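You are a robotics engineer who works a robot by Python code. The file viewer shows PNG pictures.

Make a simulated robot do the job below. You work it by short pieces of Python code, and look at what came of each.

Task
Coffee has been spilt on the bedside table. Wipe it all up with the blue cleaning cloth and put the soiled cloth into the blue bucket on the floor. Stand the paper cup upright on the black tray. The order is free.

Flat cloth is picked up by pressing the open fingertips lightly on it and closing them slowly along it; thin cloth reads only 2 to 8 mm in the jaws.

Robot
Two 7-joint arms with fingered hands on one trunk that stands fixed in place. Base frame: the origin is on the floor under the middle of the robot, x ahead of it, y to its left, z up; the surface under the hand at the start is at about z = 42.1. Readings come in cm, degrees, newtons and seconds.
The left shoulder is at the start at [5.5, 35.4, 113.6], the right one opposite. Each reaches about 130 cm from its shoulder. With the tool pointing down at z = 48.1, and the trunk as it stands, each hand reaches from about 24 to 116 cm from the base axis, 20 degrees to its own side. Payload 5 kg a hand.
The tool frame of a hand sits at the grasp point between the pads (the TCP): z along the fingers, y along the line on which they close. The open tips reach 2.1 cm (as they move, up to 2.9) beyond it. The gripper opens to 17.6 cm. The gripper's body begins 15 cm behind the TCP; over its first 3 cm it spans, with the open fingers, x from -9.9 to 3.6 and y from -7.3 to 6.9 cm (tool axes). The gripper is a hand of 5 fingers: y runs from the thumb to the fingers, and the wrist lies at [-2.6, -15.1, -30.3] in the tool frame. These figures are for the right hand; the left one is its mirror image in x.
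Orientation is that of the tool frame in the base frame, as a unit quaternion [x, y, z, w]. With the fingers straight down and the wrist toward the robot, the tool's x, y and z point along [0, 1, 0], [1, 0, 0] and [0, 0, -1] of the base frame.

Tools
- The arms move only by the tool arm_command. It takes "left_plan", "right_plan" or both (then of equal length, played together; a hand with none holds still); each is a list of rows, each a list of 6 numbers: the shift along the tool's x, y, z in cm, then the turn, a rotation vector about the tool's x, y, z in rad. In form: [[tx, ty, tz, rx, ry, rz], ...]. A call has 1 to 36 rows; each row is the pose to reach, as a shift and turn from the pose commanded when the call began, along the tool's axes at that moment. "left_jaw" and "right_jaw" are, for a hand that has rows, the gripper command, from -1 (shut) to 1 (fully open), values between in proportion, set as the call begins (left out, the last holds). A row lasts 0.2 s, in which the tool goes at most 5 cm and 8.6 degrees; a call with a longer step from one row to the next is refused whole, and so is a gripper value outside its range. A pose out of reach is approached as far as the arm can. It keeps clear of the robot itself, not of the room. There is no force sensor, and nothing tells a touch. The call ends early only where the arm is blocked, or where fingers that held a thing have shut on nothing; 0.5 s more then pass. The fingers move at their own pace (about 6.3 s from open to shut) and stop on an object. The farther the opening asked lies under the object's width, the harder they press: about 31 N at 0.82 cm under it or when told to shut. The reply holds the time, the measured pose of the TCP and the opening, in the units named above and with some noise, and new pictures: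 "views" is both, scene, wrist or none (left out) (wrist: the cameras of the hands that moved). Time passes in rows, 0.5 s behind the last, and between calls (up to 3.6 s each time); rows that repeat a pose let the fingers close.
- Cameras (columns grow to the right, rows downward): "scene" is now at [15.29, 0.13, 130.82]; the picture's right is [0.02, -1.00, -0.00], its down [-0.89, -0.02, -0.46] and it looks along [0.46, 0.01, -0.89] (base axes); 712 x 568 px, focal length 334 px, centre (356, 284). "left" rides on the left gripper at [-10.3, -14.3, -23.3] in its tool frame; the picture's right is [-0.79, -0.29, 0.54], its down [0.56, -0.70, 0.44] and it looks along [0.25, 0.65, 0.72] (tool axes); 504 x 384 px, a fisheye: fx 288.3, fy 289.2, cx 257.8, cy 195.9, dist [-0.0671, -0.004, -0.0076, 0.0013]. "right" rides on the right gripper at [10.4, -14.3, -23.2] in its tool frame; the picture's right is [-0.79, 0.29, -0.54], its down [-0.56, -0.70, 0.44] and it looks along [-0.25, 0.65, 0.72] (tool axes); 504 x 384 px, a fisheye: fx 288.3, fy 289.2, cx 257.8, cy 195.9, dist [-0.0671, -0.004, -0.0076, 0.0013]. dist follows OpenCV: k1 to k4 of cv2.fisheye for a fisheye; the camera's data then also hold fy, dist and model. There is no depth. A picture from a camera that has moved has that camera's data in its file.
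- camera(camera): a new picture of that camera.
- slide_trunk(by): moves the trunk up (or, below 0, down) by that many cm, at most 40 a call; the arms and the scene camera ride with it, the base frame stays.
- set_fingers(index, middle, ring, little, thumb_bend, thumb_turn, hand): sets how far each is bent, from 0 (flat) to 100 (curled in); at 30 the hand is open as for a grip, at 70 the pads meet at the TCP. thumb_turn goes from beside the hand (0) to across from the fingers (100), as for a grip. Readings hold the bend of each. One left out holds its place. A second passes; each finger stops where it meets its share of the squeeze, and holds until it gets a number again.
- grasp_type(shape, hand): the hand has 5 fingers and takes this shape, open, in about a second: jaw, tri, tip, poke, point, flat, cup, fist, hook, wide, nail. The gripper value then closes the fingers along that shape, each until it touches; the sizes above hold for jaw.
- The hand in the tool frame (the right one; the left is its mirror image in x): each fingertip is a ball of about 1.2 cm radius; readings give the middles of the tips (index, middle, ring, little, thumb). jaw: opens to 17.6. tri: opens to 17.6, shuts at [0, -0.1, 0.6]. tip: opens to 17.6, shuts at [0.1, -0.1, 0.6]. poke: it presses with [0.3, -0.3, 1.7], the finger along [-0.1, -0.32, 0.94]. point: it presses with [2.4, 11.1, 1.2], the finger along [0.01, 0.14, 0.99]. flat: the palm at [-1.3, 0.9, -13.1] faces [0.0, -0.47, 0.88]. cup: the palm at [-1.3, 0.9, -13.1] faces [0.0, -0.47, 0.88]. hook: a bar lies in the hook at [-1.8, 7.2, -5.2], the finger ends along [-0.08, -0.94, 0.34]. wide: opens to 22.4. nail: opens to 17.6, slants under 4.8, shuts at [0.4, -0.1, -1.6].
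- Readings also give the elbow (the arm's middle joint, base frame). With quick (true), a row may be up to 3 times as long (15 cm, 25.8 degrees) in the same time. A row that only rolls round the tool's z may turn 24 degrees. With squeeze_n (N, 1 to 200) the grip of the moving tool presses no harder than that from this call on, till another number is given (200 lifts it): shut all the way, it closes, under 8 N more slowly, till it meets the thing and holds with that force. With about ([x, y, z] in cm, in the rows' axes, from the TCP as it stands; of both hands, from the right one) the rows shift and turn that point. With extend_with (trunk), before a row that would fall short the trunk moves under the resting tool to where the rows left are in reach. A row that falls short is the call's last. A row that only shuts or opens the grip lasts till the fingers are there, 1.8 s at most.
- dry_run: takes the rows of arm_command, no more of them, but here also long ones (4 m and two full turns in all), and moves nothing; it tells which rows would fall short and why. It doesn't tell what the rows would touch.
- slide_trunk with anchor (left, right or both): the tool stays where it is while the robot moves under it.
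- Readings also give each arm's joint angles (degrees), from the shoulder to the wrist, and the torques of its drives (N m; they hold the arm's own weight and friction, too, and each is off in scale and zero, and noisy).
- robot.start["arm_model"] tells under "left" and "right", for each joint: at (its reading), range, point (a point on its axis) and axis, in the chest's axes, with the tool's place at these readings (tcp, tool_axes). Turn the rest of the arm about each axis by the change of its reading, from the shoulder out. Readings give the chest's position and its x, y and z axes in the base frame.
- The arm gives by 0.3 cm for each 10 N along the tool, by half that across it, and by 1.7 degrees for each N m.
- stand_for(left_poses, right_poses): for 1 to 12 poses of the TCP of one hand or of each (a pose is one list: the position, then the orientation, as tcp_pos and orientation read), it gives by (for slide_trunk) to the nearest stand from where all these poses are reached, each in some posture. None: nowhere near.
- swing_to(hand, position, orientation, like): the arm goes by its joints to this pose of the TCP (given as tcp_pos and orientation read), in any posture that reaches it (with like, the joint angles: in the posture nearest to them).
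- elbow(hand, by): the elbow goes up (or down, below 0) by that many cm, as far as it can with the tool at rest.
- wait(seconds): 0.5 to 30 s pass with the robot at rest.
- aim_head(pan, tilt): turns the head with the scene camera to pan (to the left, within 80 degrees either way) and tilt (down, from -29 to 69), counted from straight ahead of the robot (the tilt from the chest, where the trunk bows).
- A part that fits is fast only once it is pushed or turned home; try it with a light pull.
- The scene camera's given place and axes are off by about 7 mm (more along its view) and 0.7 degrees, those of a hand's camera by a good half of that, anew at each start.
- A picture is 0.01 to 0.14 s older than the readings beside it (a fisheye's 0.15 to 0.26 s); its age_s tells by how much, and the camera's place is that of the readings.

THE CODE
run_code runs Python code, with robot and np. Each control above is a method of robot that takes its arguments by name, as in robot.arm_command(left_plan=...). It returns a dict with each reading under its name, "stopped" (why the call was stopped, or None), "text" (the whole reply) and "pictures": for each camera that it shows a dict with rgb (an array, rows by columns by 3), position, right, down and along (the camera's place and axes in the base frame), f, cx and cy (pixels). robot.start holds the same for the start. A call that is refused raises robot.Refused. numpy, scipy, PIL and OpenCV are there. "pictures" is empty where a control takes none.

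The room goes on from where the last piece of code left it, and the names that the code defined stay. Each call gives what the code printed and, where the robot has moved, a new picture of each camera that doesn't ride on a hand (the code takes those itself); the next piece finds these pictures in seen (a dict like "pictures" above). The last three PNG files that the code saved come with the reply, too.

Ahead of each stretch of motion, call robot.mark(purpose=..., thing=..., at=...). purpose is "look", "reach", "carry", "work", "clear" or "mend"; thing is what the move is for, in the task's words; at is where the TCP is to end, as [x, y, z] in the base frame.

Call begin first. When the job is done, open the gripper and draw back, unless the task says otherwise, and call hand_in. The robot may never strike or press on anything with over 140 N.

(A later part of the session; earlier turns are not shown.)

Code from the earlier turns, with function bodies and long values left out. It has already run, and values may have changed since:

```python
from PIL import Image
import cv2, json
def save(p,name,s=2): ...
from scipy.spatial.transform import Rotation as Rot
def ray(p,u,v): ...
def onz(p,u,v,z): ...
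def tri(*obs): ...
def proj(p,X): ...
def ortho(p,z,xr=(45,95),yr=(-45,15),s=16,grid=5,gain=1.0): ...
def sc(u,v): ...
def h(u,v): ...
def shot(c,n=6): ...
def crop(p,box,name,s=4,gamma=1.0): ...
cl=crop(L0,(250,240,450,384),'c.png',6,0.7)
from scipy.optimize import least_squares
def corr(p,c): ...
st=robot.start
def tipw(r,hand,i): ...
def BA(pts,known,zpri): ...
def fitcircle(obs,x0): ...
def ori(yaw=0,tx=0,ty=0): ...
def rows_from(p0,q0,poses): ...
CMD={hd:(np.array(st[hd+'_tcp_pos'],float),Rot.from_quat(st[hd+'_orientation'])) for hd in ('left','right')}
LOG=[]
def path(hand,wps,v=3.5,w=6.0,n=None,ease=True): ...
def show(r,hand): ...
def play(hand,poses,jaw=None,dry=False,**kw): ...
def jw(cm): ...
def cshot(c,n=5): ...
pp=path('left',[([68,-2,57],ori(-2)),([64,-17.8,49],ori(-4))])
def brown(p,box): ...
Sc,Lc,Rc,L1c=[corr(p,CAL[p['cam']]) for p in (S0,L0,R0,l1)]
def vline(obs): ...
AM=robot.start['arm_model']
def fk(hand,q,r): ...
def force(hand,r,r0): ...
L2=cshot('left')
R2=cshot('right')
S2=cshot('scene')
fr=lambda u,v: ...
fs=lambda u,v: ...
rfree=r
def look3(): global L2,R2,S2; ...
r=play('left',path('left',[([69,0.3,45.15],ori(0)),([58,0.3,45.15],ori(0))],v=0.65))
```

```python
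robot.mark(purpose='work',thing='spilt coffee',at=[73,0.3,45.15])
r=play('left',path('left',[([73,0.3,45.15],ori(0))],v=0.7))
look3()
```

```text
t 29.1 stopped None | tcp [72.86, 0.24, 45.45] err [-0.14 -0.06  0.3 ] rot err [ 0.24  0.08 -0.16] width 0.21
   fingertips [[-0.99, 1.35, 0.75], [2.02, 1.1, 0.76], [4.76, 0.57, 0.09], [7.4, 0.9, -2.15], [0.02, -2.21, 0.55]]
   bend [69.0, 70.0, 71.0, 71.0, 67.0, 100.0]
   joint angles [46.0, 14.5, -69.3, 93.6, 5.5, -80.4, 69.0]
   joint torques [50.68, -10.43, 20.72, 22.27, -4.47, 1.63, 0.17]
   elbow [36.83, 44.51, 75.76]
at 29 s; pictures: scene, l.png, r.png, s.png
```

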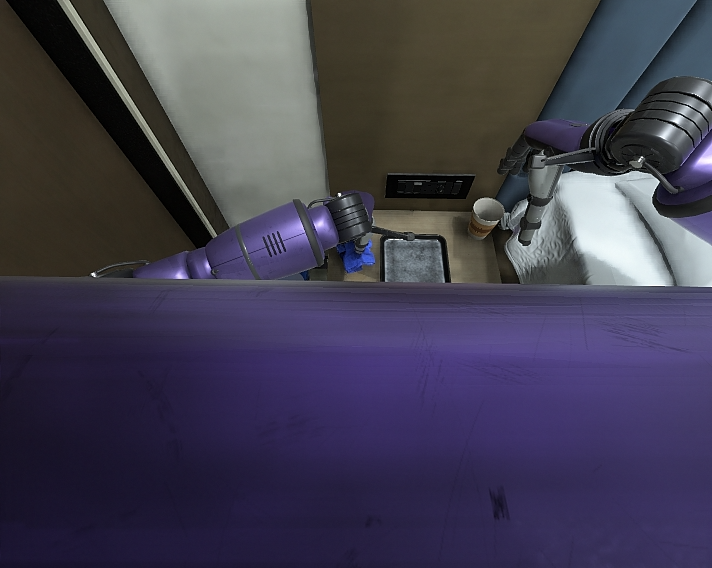

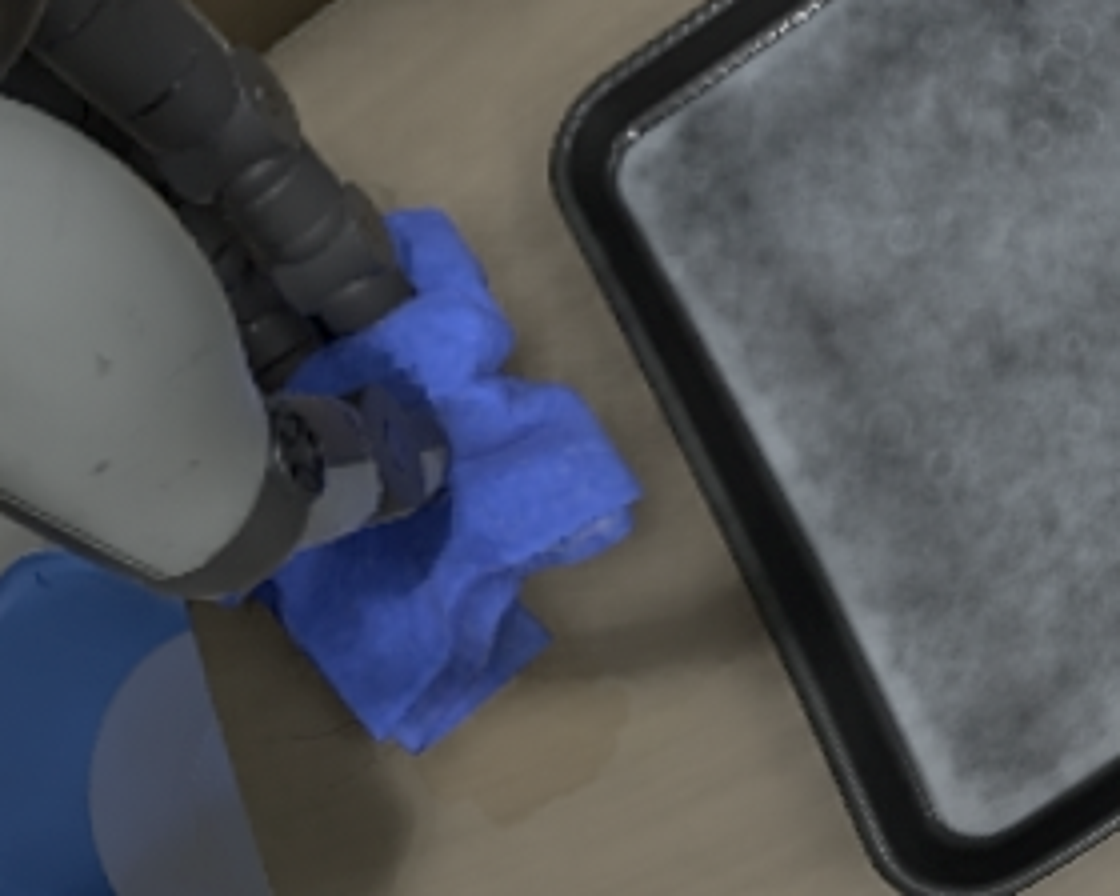

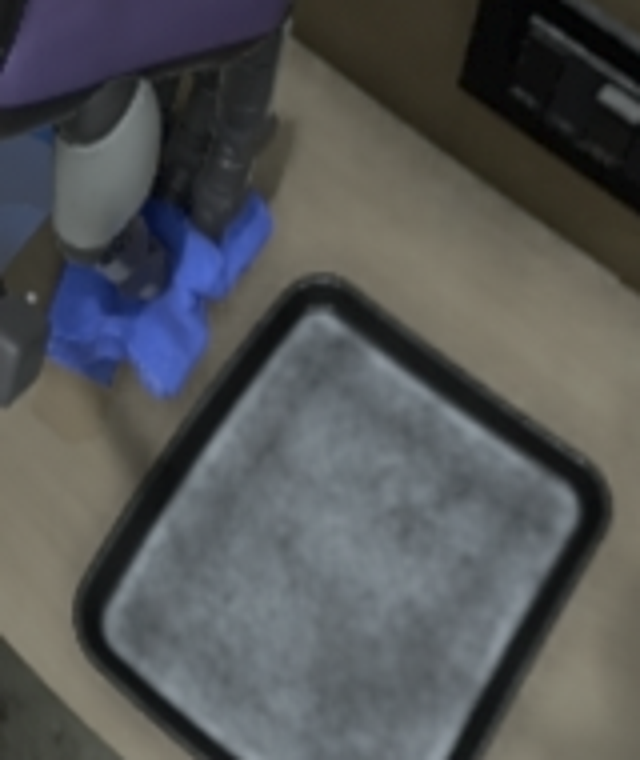

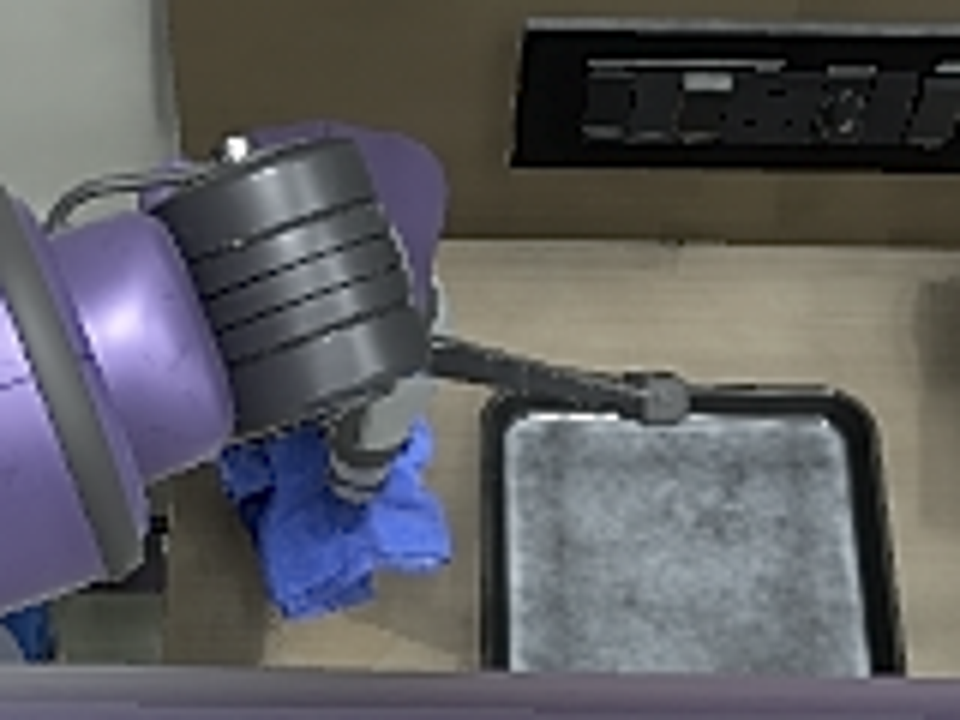

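```python
def stain(p,name,xr=(52,78),yr=(-7,11)):
    o=ortho(p,42.05,xr,yr,32,0).astype(np.float32)
    c=cv2.GaussianBlur(o,(0,0),3);q=np.log((c[...,0]+1)/(c[...,2]+1))
    tab=(q>0.1)&(q<0.6);m=np.median(q[tab])
    g=np.clip(128-(q-m)*900,0,255).astype(np.uint8)
    Image.fromarray(np.hstack([ortho(p,42.05,xr,yr,32,5,1.9),np.dstack([g]*3)])).save(name);return q
L3=cshot('left',12);q3=stain(L3,'a.png')
R3=cshot('right',12);qr3=stain(R3,'b.png')
```

```text
at 29 s; pictures: a.png, b.png
```

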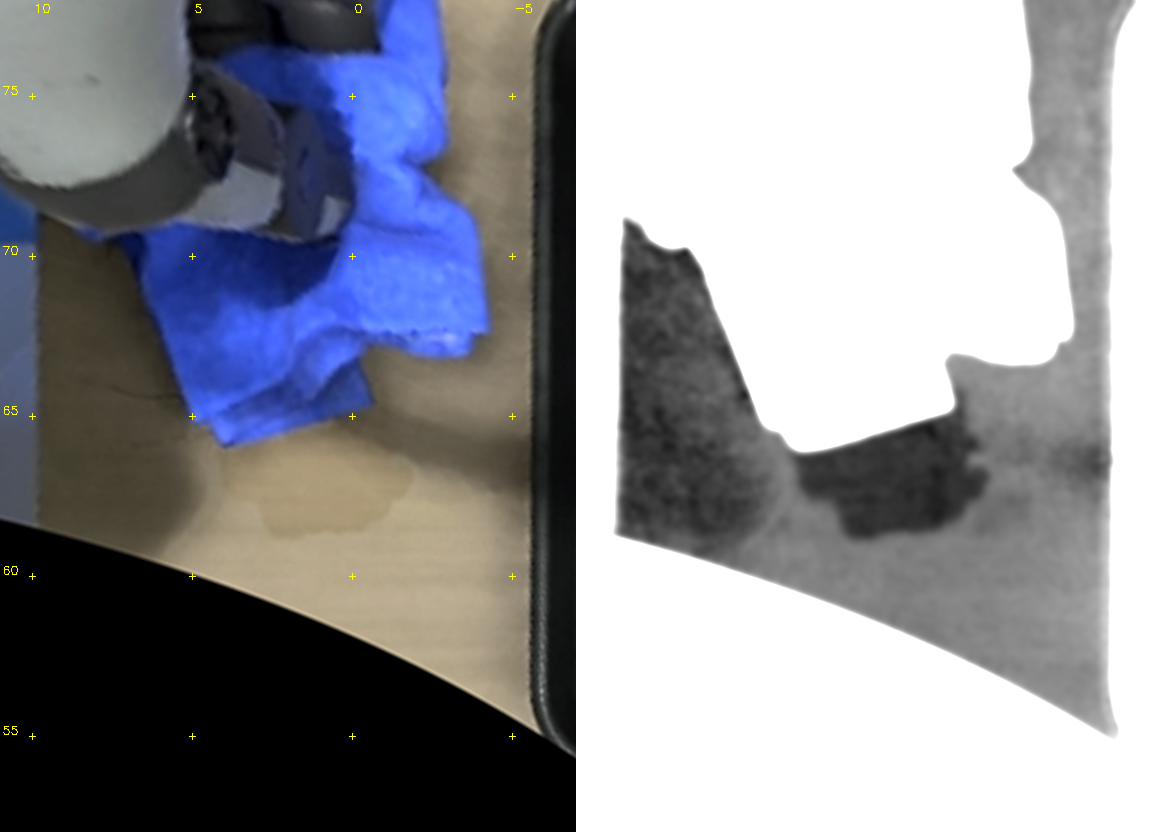

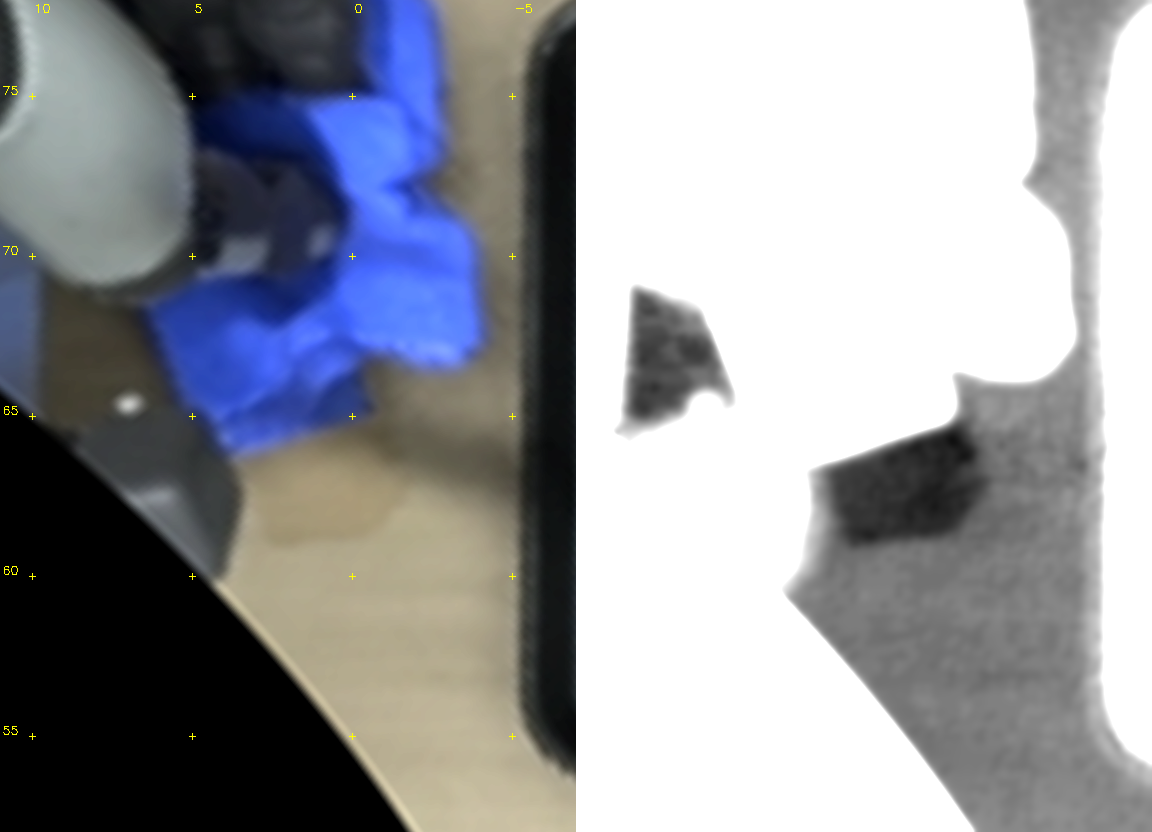

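```python
robot.mark(purpose='work',thing='spilt coffee',at=[59,1.0,45.1])
r=play('left',path('left',[([68,1.2,45.1],ori(0)),([59,1.0,45.1],ori(0))],v=0.75))
robot.mark(purpose='work',thing='spilt coffee',at=[76.5,0.3,45.1])
r=play('left',path('left',[([62,0.1,45.1],ori(0)),([76.5,0.3,45.1],ori(0))],v=0.75))
L3=cshot('left',12);q3=stain(L3,'a.png')
R3=cshot('right',12);qr3=stain(R3,'b.png')
S3=cshot('scene',12);qs3=stain(S3,'c.png')
```

```text
t 33.6 stopped None | tcp [58.94, 0.94, 45.33] err [-0.06 -0.06  0.23] rot err [-0.32  0.   -0.16] width 0.21
   fingertips [[-0.99, 1.35, 0.75], [2.02, 1.1, 0.76], [4.76, 0.57, 0.09], [7.4, 0.9, -2.15], [-0.01, -2.14, 0.5]]
   bend [69.0, 70.0, 71.0, 71.0, 67.0, 100.0]
   joint angles [38.4, 18.7, -74.1, 109.5, -2.4, -89.5, 75.1]
   joint torques [38.71, -11.89, 15.79, 23.8, -3.87, 0.85, -0.02]
   elbow [30.93, 48.07, 72.39]
t 39.3 stopped None | tcp [76.22, 0.39, 45.42] err [-0.28  0.09  0.32] rot err [ 0.24 -0.08 -0.16] width 0.21
   fingertips [[-0.99, 1.35, 0.75], [2.02, 1.1, 0.76], [4.76, 0.57, 0.09], [7.4, 0.9, -2.15], [-0.05, -2.23, 0.58]]
   bend [69.0, 70.0, 71.0, 71.0, 67.0, 100.0]
   joint angles [47.8, 13.2, -68.4, 89.1, 7.0, -77.7, 67.3]
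   joint torques [54.74, -11.45, 21.03, 21.83, -4.28, 1.47, 0.04]
   elbow [38.07, 43.46, 76.26]
at 39 s; pictures: scene, a.png, b.png, c.png
```

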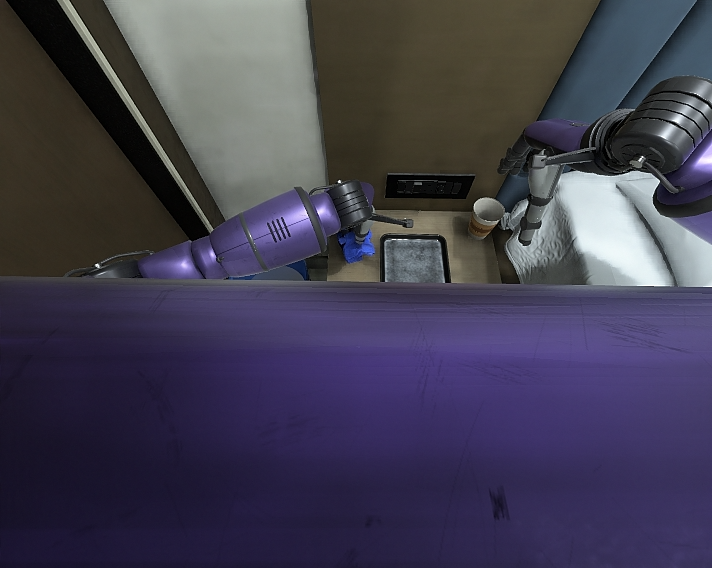

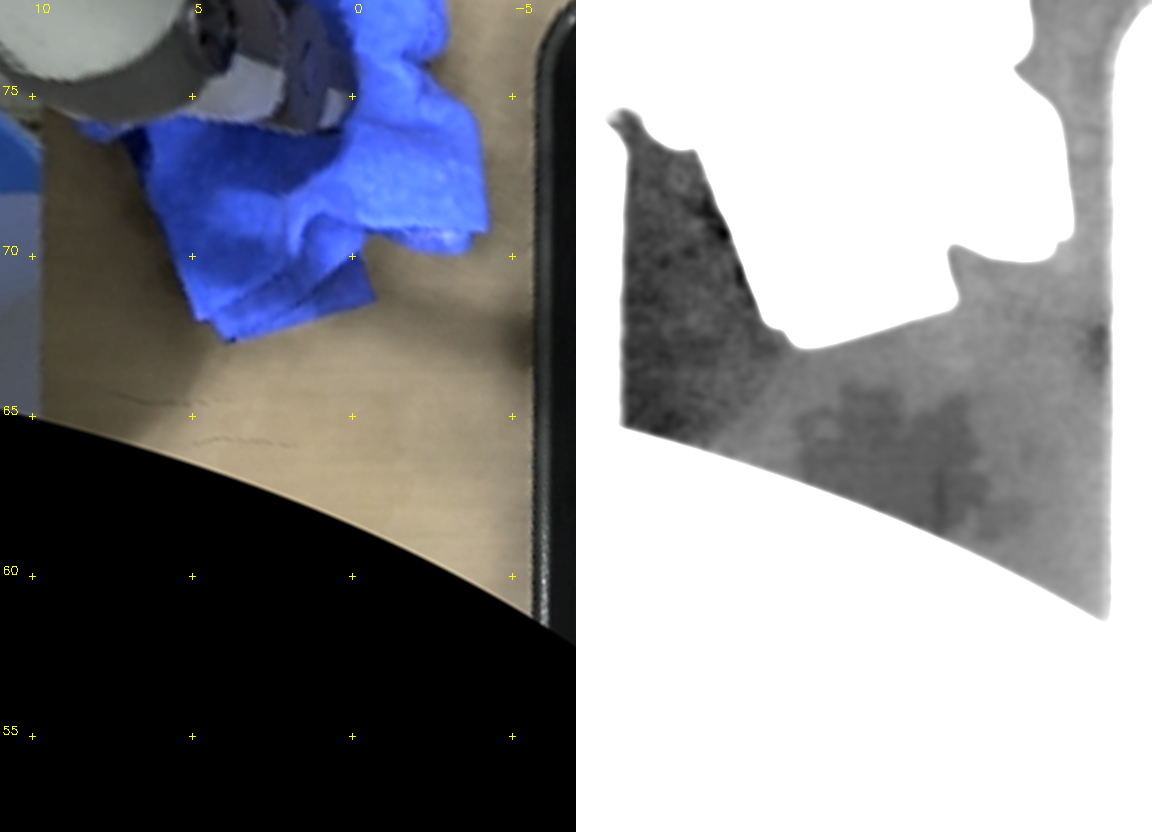

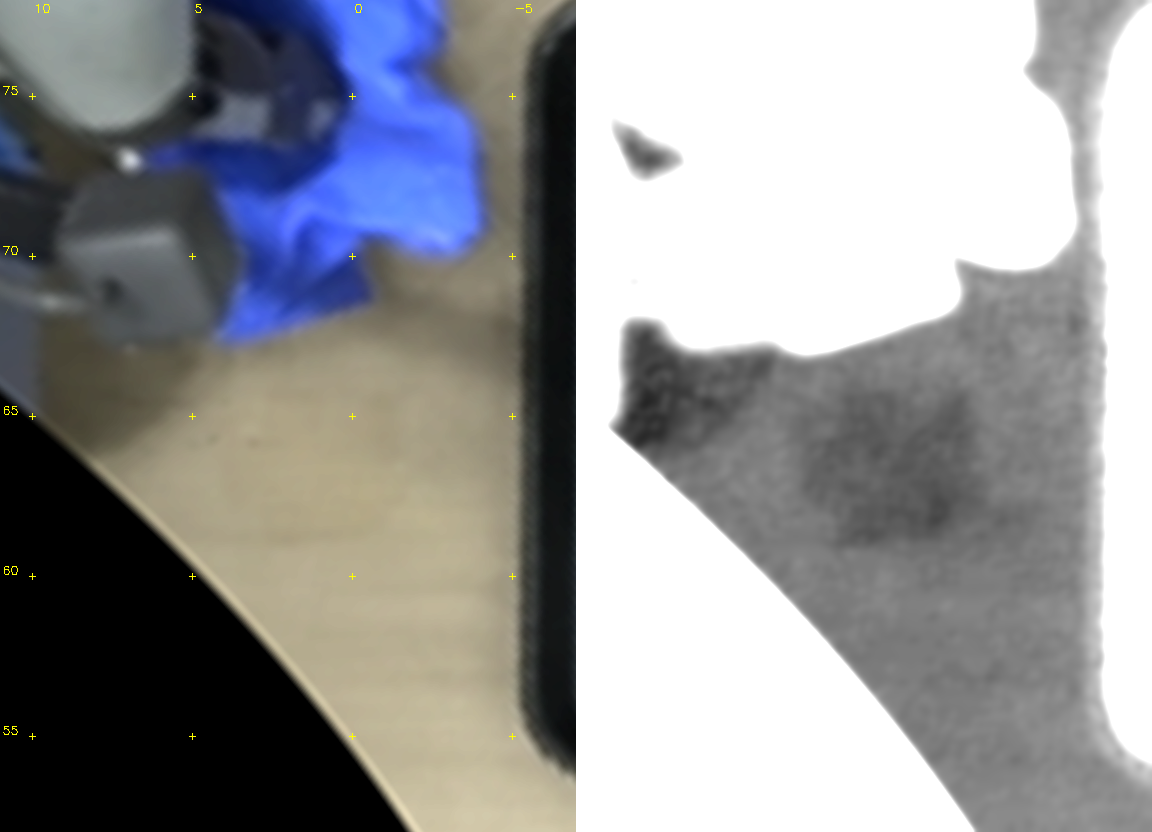

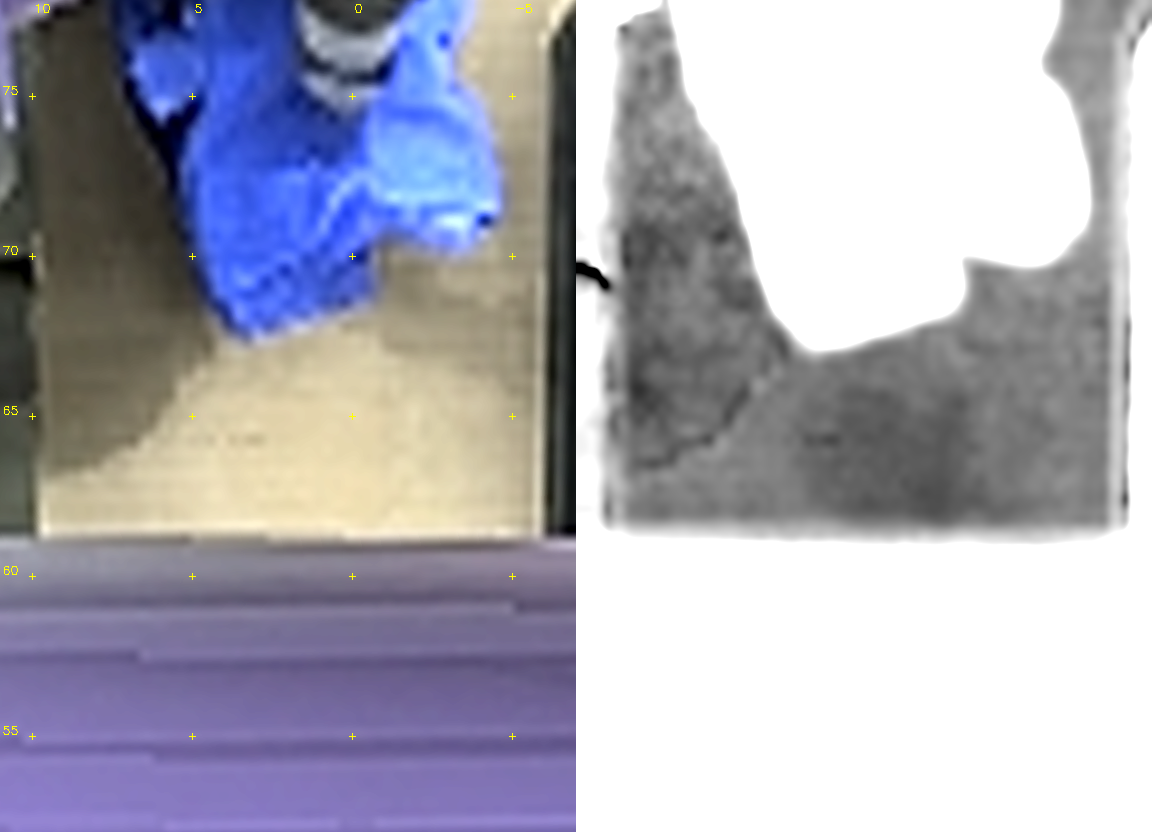

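```python
def level(q):
    f=lambda x0,x1,y0,y1:q[int((78-x1)*32):int((78-x0)*32),int((11-y1)*32):int((11-y0)*32)].mean()
    return round(float(f(61.7,63.3,-0.5,2.3)-f(58.5,60.3,-0.5,2.3)),4)
print('before',level(qr3))
robot.mark(purpose='work',thing='spilt coffee',at=[59.5,-0.4,45.0])
z=45.0
r=play('left',path('left',[([68,0.3,z],ori(0)),([59.5,-0.2,z],ori(0)),([63.5,-0.8,z],ori(0)),([68,-0.2,z],ori(0)),([63.5,0.7,z],ori(0)),([59.5,-0.4,z],ori(0))],v=1.05))
robot.mark(purpose='work',thing='spilt coffee',at=[75.5,0,45.1])
r=play('left',path('left',[([64,-0.7,z],ori(0)),([75.5,0,45.1],ori(0))],v=0.9))
L3=cshot('left',12);q3=stain(L3,'a.png')
R3=cshot('right',12);qr3=stain(R3,'b.png');print('after',level(qr3))
```

```text
before 0.04
t 46.6 stopped None | tcp [59.47, -0.3, 45.38] err [-0.03  0.1   0.38] rot err [-0.41  0.08  0.  ] width 0.21
   fingertips [[-0.99, 1.35, 0.75], [2.02, 1.1, 0.76], [4.76, 0.57, 0.09], [7.4, 0.9, -2.15], [-0.01, -2.1, 0.45]]
   bend [69.0, 70.0, 71.0, 71.0, 67.0, 100.0]
   joint angles [38.8, 17.1, -74.4, 107.8, -2.5, -89.5, 75.2]
   joint torques [38.11, -13.68, 17.68, 23.85, -3.36, 0.98, 0.01]
   elbow [31.39, 46.69, 72.63]
t 51.0 stopped None | tcp [75.38, -0.12, 45.37] err [-0.12 -0.12  0.27] rot err [0.16 0.16 0.  ] width 0.21
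   fingertips [[-0.99, 1.35, 0.75], [2.02, 1.1, 0.76], [4.76, 0.57, 0.09], [7.4, 0.9, -2.15], [0.03, -2.2, 0.47]]
   bend [69.0, 70.0, 71.0, 71.0, 67.0, 100.0]
   joint angles [47.4, 13.3, -68.8, 89.9, 6.7, -78.4, 67.9]
   joint torques [53.15, -10.75, 20.99, 21.23, -4.64, 1.54, -0.01]
   elbow [38.08, 43.5, 76.34]
after 0.0072
at 51 s; pictures: scene, a.png, b.png
```

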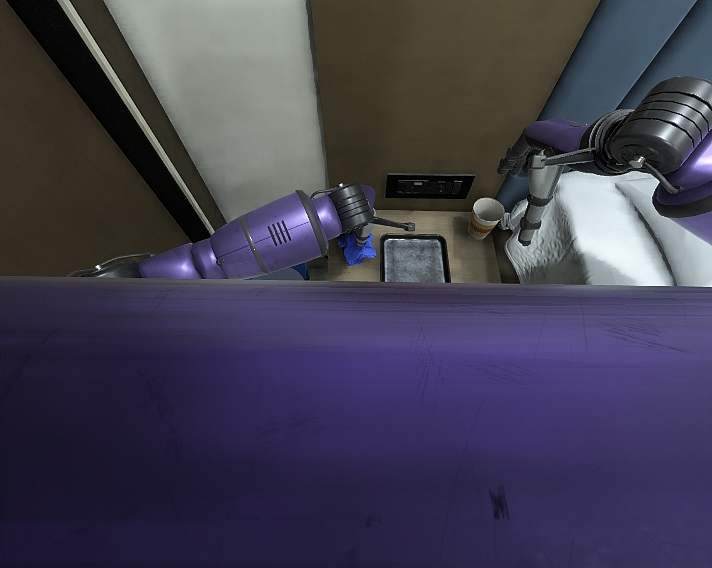

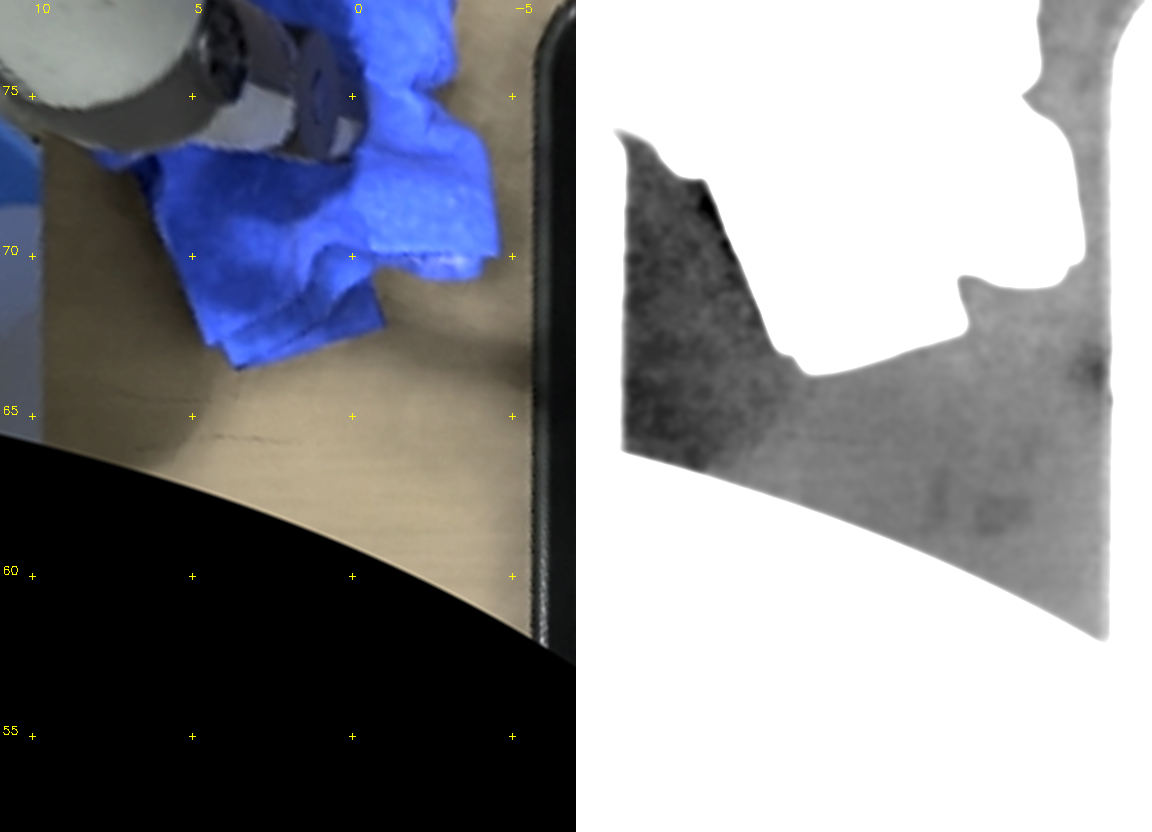

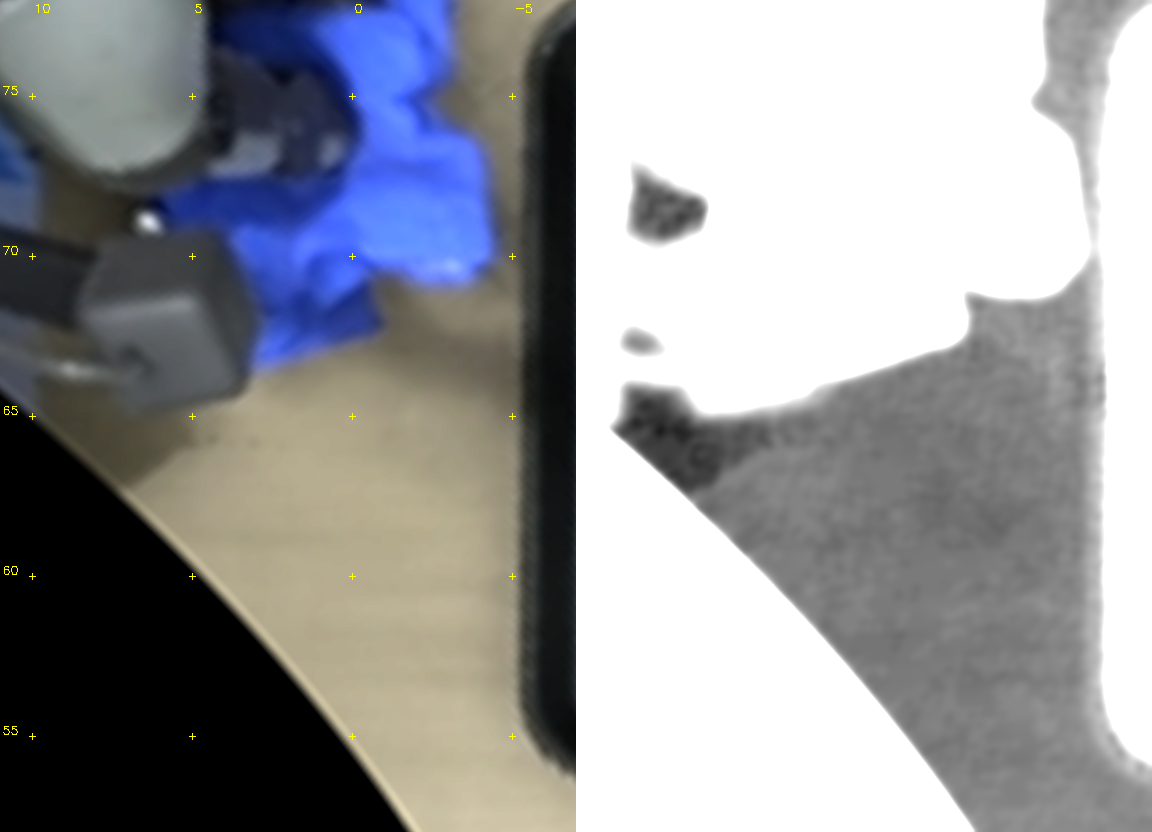

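```python
def chroma(p,xr,yr,s=32,k=1500,bl=3):
    o=ortho(p,42.05,xr,yr,s,0).astype(np.float32);c=cv2.GaussianBlur(o,(0,0),bl);q=np.log((c[...,0]+1)/(c[...,2]+1))
    tab=(q>0.1)&(q<0.6);return np.clip(128-(q-np.median(q[tab]))*k,0,255).astype(np.uint8)
Image.fromarray(np.vstack([np.hstack([chroma(p,(57,68),(-6,6)) for p in ps]) for ps in ((Lc,L1c,Rc),(L2,L3,R3))])).save('a.png')
Image.fromarray(np.hstack([ortho(p,42.05,(49,90),(-44,-22),20,5,1.9) for p in (L1c,R3)])).save('b.png')
```

```text
at 51 s; pictures: a.png, b.png
```

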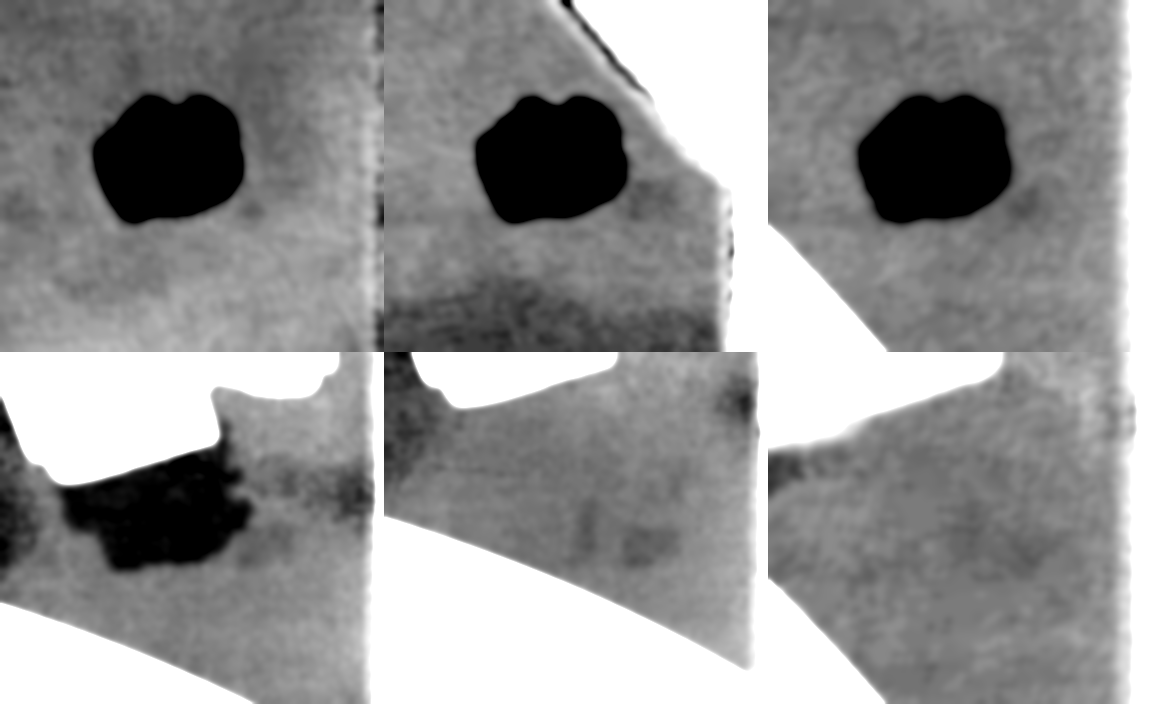

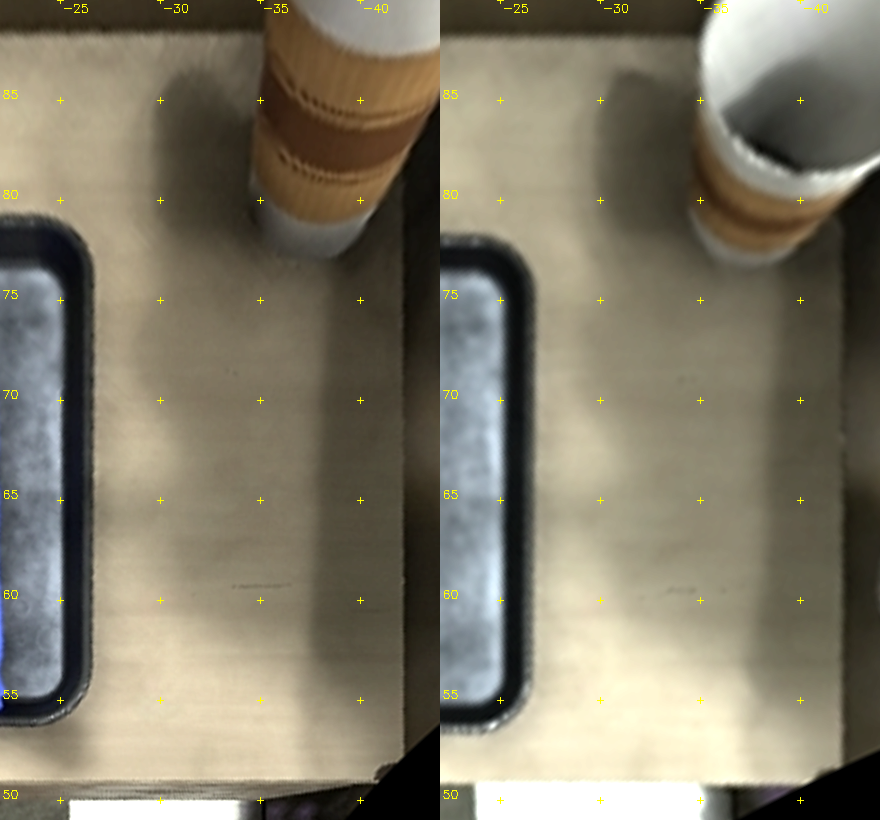

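```python
rl=LOG[-1];print(rl['chest position'],rl['chest axes'])
def fk6(hand,q,r):
    m=AM[hand];Rc_=Rot.identity();t=np.zeros(3);P_=[];A_=[]
    for i in range(7):
        p=Rc_.apply(m['point'][i])+t;a=Rc_.apply(m['axis'][i]);P_.append(p);A_.append(a)
        Ri=Rot.from_rotvec(a*np.radians(q[i]-m['at'][i]));t=Ri.apply(t-p)+p;Rc_=Ri*Rc_
    C=np.array(r['chest axes']).T;c=np.array(r['chest position'])
    return np.array(P_)@C.T+c,np.array(A_)@C.T,C@(Rc_.apply(m['tcp'])+t)+c,Rot.from_matrix(C@Rc_.as_matrix()@np.array(m['tool_axes']).T)
def sim(hand,q,poses,r):
    q=np.array(q,float);out=[]
    for p,o in poses:
        for it in range(8):
            P_,A_,T,O=fk6(hand,q,r);J=np.vstack([np.cross(A_,T-P_).T/100,A_.T])
            e=np.r_[(np.array(p)-T)/100,(o*O.inv()).as_rotvec()];q+=np.degrees(np.linalg.pinv(J)@e)*(0.5 if it<4 else 1)
        out.append((q.copy(),fk6(hand,q,r)[0][3]))
    return out
o=sim('left',st['left_joint angles'],pp,st);print('check',o[-1][0].round(1),o[-1][1].round(1),LOG[0]['left_joint angles'])
for yaw in (0,20,40):
    pb=path('left',[([75,1.5,52],ori(0)),([72,15,57],ori(yaw/2)),([70.5,29,52],ori(yaw)),([70.5,30.5,36],ori(yaw))],v=3)
    o=sim('left',rl['left_joint angles'],pb,rl);print(yaw,o[-1][0].round(1),np.array([a[1] for a in o])[::4].round(0).tolist(),max(a[1][1] for a in o))
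for yaw in (-30,-45,-60):
    pc=path('right',[([79.3,-37,59],ori(yaw)),([79.3,-37,52],ori(yaw)),([78,-36,57],ori(yaw)),([66,-16,57],ori(yaw))],v=3)
    o=sim('right',rl['right_joint angles'],pc,rl);print(yaw,o[-1][0].round(1),np.array([a[1] for a in o])[::4].round(0).tolist());print(play('right',pc,dry=True))
```

```text
[5.01, 0.05, 113.79] [[0.9885, 0.0, -0.1513], [0.0, 1.0, 0.0001], [0.1513, -0.0001, 0.9885]]
check [ 31.4  -8.4 -57.7  87.5 -14.5 -85.4  54.2] [26.7 25.1 69.5] [41.6, -2.9, -70.4, 89.6, -4.2, -88.7, 67.2]
0 [ 34.8  40.7 -62.2  97.4   9.9 -56.7  63.6] [[38.0, 43.0, 77.0], [39.0, 48.0, 79.0], [35.0, 59.0, 81.0], [28.0, 68.0, 83.0], [26.0, 68.0, 81.0]] 68.57917740672984
20 [ 33.8  35.3 -60.8  96.7   3.1 -72.   80.5] [[38.0, 43.0, 77.0], [39.0, 47.0, 78.0], [35.0, 56.0, 79.0], [29.0, 64.0, 80.0], [27.0, 63.0, 78.0]] 64.05735454538528
40 [ 33.5  28.7 -58.1  93.2  -0.3 -86.   93.9] [[38.0, 43.0, 77.0], [39.0, 46.0, 78.0], [35.0, 53.0, 78.0], [30.0, 59.0, 77.0], [28.0, 58.0, 75.0]] 58.55817239261989
-30 [  40.6   21.8  -58.5  113.8 -178.   110.   -95.8] [[27.0, -73.0, 89.0], [31.0, -66.0, 84.0], [31.0, -62.0, 80.0], [31.0, -62.0, 80.0], [32.0, -56.0, 77.0]]
every row is in reach
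right fingertips at the last pose, as now bent (base frame): [[75.1, -20.0, 56.5], [73.6, -22.6, 56.4], [72.2, -25.2, 57.1], [70.6, -27.4, 60.3], [57.1, -10.9, 56.7]]
-45 [  41.6   17.1  -58.4  109.2 -179.9  118.9  -85. ] [[27.0, -73.0, 89.0], [32.0, -66.0, 85.0], [34.0, -60.0, 80.0], [33.0, -59.0, 80.0], [33.0, -56.0, 77.0], [34.0, -48.0, 74.0]]
every row is in reach
right fingertips at the last pose, as now bent (base frame): [[73.7, -22.3, 56.5], [71.6, -24.4, 56.4], [69.6, -26.5, 57.1], [67.5, -28.2, 60.3], [58.8, -8.8, 56.7]]
-60 [  42.4   12.5  -56.8  103.7 -180.7  126.5  -74.6] [[27.0, -73.0, 89.0], [32.0, -67.0, 85.0], [35.0, -60.0, 82.0], [35.0, -55.0, 78.0], [35.0, -55.0, 78.0], [35.0, -49.0, 75.0]]
every row is in reach
right fingertips at the last pose, as now bent (base frame): [[71.8, -24.1, 56.5], [69.2, -25.6, 56.4], [66.8, -27.1, 57.1], [64.3, -28.2, 60.3], [60.8, -7.2, 56.7]]
at 51 s; pictures: scene
```

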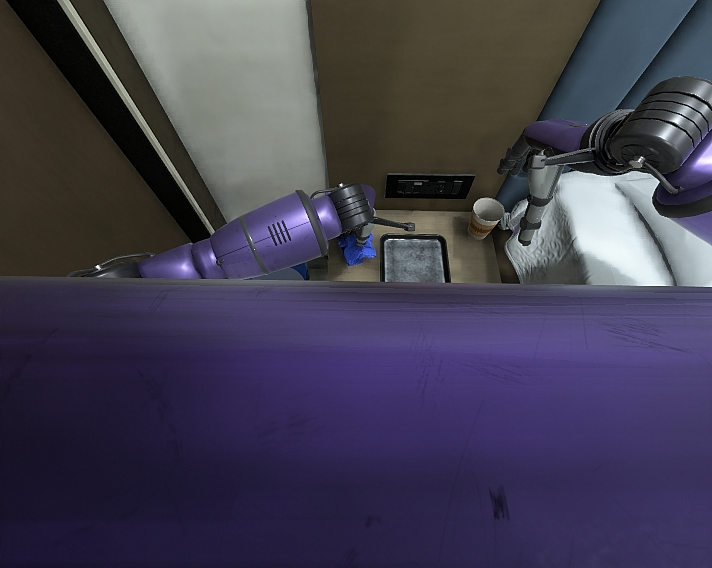

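```python
def ik(hand,p,o,ey,q0,r):
    def f(q):
        P_,A_,T,O=fk6(hand,q,r);return np.r_[T-p,np.degrees((o*O.inv()).as_rotvec()),0.3*(P_[3][1]-ey)]
    s=least_squares(f,q0);return s.x
ql=sim('left',rl['left_joint angles'],path('left',[([74,2,56],ori(0))]),rl)[-1];print(ql)
for zt,ey,yaw in ((42,42,0),(39,42,0),(39,44,10)):
    qt=ik('left',np.array([70.5,30.5,zt]),ori(yaw),ey,st['left_joint angles'],rl);print(zt,ey,yaw,qt.round(1))
    for t in np.linspace(0,1,7):
        P_,A_,T,O=fk6('left',ql[0]*(1-t)+qt*t,rl);print('   ',T.round(1),P_[3].round(1),O.apply([0,0,1]).round(2))
```

```text
(array([ 50.79711705,  16.03603846, -65.5120636 ,  99.70813233,
        11.99583676, -87.5298013 ,  65.44733783]), array([39.78260092, 46.04249642, 78.8273001 ]))
42 42 0 [  9.9   8.2  -9.9 104.    1.1 -68.2  12.5]
    [74.  2. 56.] [39.8 46.  78.8] [ 0.  0. -1.]
    [74.2  1.9 55.9] [35.9 45.2 75.2] [-0.01 -0.06 -1.  ]
    [74.8  3.9 55.1] [31.6 44.5 71.9] [-0.01 -0.1  -1.  ]
    [75.3  7.9 53.3] [26.9 43.8 69.2] [-0.   -0.12 -0.99]
    [75.1 13.8 50.4] [21.8 43.1 67. ] [ 0.01 -0.11 -0.99]
    [73.7 21.4 46.5] [16.4 42.6 65.3] [ 0.01 -0.07 -1.  ]
    [70.5 30.5 42. ] [10.8 42.  64.3] [ 0. -0. -1.]
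39 42 0 [  9.5   8.3 -10.3 100.8   0.7 -64.6  12.9]
    [74.  2. 56.] [39.8 46.  78.8] [ 0.  0. -1.]
    [74.4  2.  55.5] [35.9 45.2 75.1] [-0.01 -0.06 -1.  ]
    [75.1  3.9 54.2] [31.5 44.5 71.9] [-0.01 -0.1  -0.99]
    [75.7  7.9 51.9] [26.7 43.8 69.1] [-0.   -0.12 -0.99]
    [75.5 13.8 48.4] [21.5 43.1 66.9] [ 0.01 -0.11 -0.99]
    [73.9 21.4 44. ] [16.1 42.6 65.2] [ 0.01 -0.07 -1.  ]
    [70.5 30.5 39. ] [10.3 42.  64.2] [ 0.  0. -1.]
39 44 10 [ 10.6  11.  -16.2 100.9  -6.3 -67.6  30. ]
    [74.  2. 56.] [39.8 46.  78.8] [ 0.  0. -1.]
    [74.6  2.6 55.1] [35.9 45.6 75.3] [ 0.   -0.06 -1.  ]
    [75.3  5.  53.4] [31.6 45.2 72.1] [ 0.01 -0.1  -1.  ]
    [75.7  9.1 51. ] [27.  44.8 69.4] [ 0.02 -0.11 -0.99]
    [75.3 14.8 47.6] [22.  44.5 67.3] [ 0.02 -0.1  -0.99]
    [73.7 22.  43.5] [16.7 44.2 65.6] [ 0.02 -0.06 -1.  ]
    [70.5 30.5 39. ] [11.2 44.  64.6] [-0.  0. -1.]
at 51 s; pictures: none, as the robot has not moved
```

```python
robot.mark(purpose='carry',thing='soiled cloth to the blue bucket',at=[70.5,30.5,42])
r=play('left',path('left',[([75,0.7,50],ori(0)),([74,3,56.5],ori(0))],v=3))
qt=ik('left',np.array([70.5,30.5,42]),ori(0),43,st['left_joint angles'],r)
r=robot.swing_to(hand='left',position=[70.5,30.5,42],orientation=ori(0).as_quat().tolist(),like=qt.round(1).tolist());LOG.append(r)
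CMD['left']=(np.array([70.5,30.5,42.]),ori(0));show(r,'left')
L4=cshot('left',8);crop(L4,(0,0,504,384),'l.png',2,0.75)
R4=cshot('right',12);S4=cshot('scene',12)
Image.fromarray(np.hstack([ortho(R4,42.05,(50,89),(-8,11),20,5,1.9),chroma(R4,(50,89),(-8,11),20,900,2),chroma(Rc,(50,89),(-8,11),20,900,2),ortho(S4,42.05,(50,89),(-8,11),20,5,1.5)])).save('a.png')
```

```text
t 52.7 stopped None | tcp [73.92, 3.12, 56.53] err [-0.08  0.12  0.03] rot err [-0.24 -0.08  0.  ] width 0.21
   fingertips [[-0.99, 1.35, 0.75], [2.02, 1.1, 0.76], [4.76, 0.57, 0.09], [7.4, 0.9, -2.15], [0.03, -2.2, 0.47]]
   bend [69.0, 70.0, 71.0, 71.0, 67.0, 100.0]
   joint angles [50.7, 17.8, -65.3, 103.6, 11.7, -89.2, 66.0]
   joint torques [56.46, -9.91, 23.53, 22.43, -4.48, 1.66, 0.01]
   elbow [40.14, 47.31, 78.95]
t 56.7 stopped None | tcp [70.44, 30.46, 42.01] err [-0.06 -0.04  0.01] rot err [ 0.08 -0.24  0.16] width 0.21
   fingertips [[-0.99, 1.35, 0.75], [2.02, 1.1, 0.76], [4.76, 0.57, 0.09], [7.4, 0.9, -2.15], [0.03, -2.2, 0.47]]
   bend [69.0, 70.0, 71.0, 71.0, 67.0, 100.0]
   joint angles [9.0, 9.6, -10.6, 106.3, 1.6, -68.6, 13.8]
   joint torques [37.85, 1.3, 5.72, 32.66, -0.98, 4.49, -0.01]
   elbow [9.98, 43.18, 64.52]
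Traceback (most recent call last):
  File "code21", line 9, in <module>
    Image.fromarray(np.hstack([ortho(R4,42.05,(50,89),(-8,11),20,5,1.9),chroma(R4,(50,89),(-8,11),20,900,2),chroma(Rc,(50,89),(-8,11),20,900,2),ortho(S4,42.05,(50,89),(-8,11),20,5,1.5)])).save('a.png')
                    ~~~~~~~~~^^^^^^^^^^^^^^^^^^^^^^^^^^^^^^^^^^^^^^^^^^^^^^^^^^^^^^^^^^^^^^^^^^^^^^^^^^^^^^^^^^^^^^^^^^^^^^^^^^^^^^^^^^^^^^^^^^^^^^^^^^^^^^^^^^^^^^^^^^^^^^^^^^^^^^^^^^^^^
ValueError: all the input arrays must have same number of dimensions, but the array at index 0 has 3 dimension(s) and the array at index 1 has 2 dimension(s)
at 57 s; pictures: scene, l.png
```

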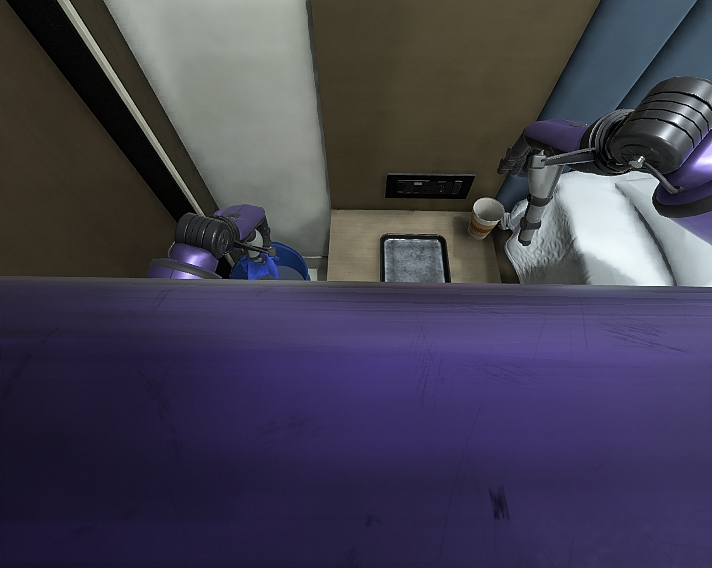

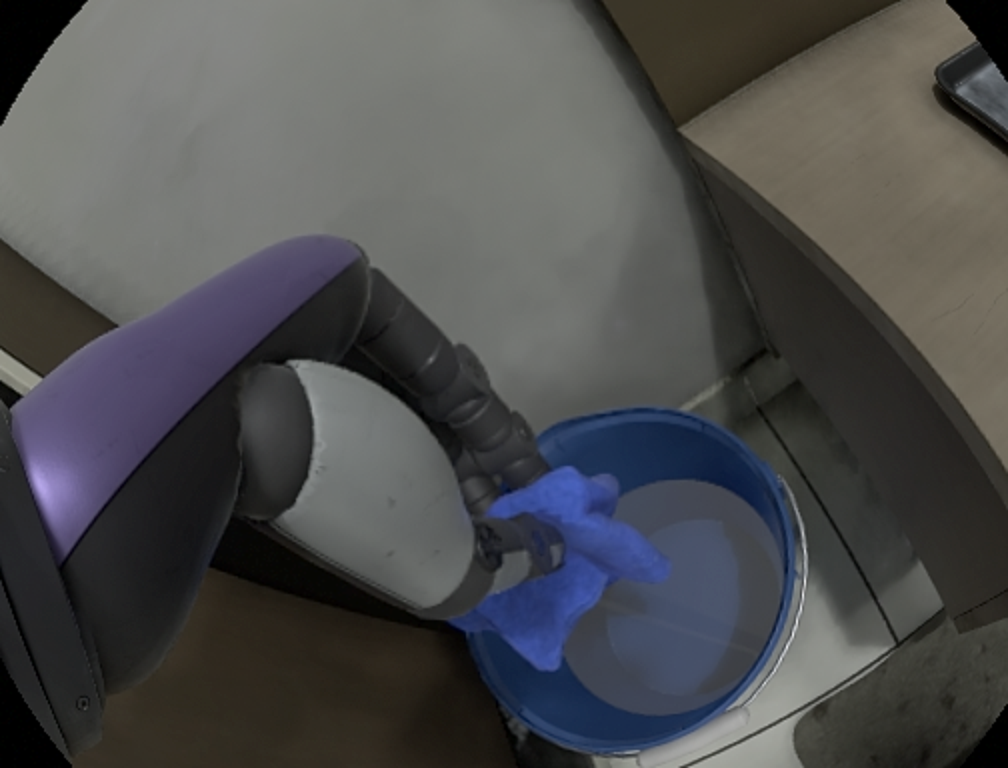

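```python
g3=lambda g:np.dstack([g]*3)
Image.fromarray(np.hstack([ortho(R4,42.05,(50,89),(-8,11),20,5,1.9),g3(chroma(R4,(50,89),(-8,11),20,900,2)),g3(chroma(Rc,(50,89),(-8,11),20,900,2)),ortho(S4,42.05,(50,89),(-8,11),20,5,1.5)])).save('a.png')
print('bucket rim',fitcircle([(Lc,*cl(*a)) for a in [(560,268),(660,322),(765,480),(768,620),(690,760),(560,855),(290,860),(180,735),(215,415)]]+[(L4,*h(*a)) for a in [(660,407),(730,432),(785,500),(793,580),(760,670),(680,738),(600,752),(520,720),(472,650)]],[65,35,25,14]))
crop(L1c,(250,0,504,200),'b.png',5,0.7)
```

```text
bucket rim (array([70.79, 32.59, 25.78, 14.04]), array([ 0.18, -0.04,  0.1 ,  0.25, -0.06, -0.1 ,  0.6 ,  0.14, -0.27,
        0.02, -0.03,  0.04, -0.18, -0.18, -0.09, -0.09, -0.17, -0.11]))
at 57 s; pictures: a.png, b.png
```

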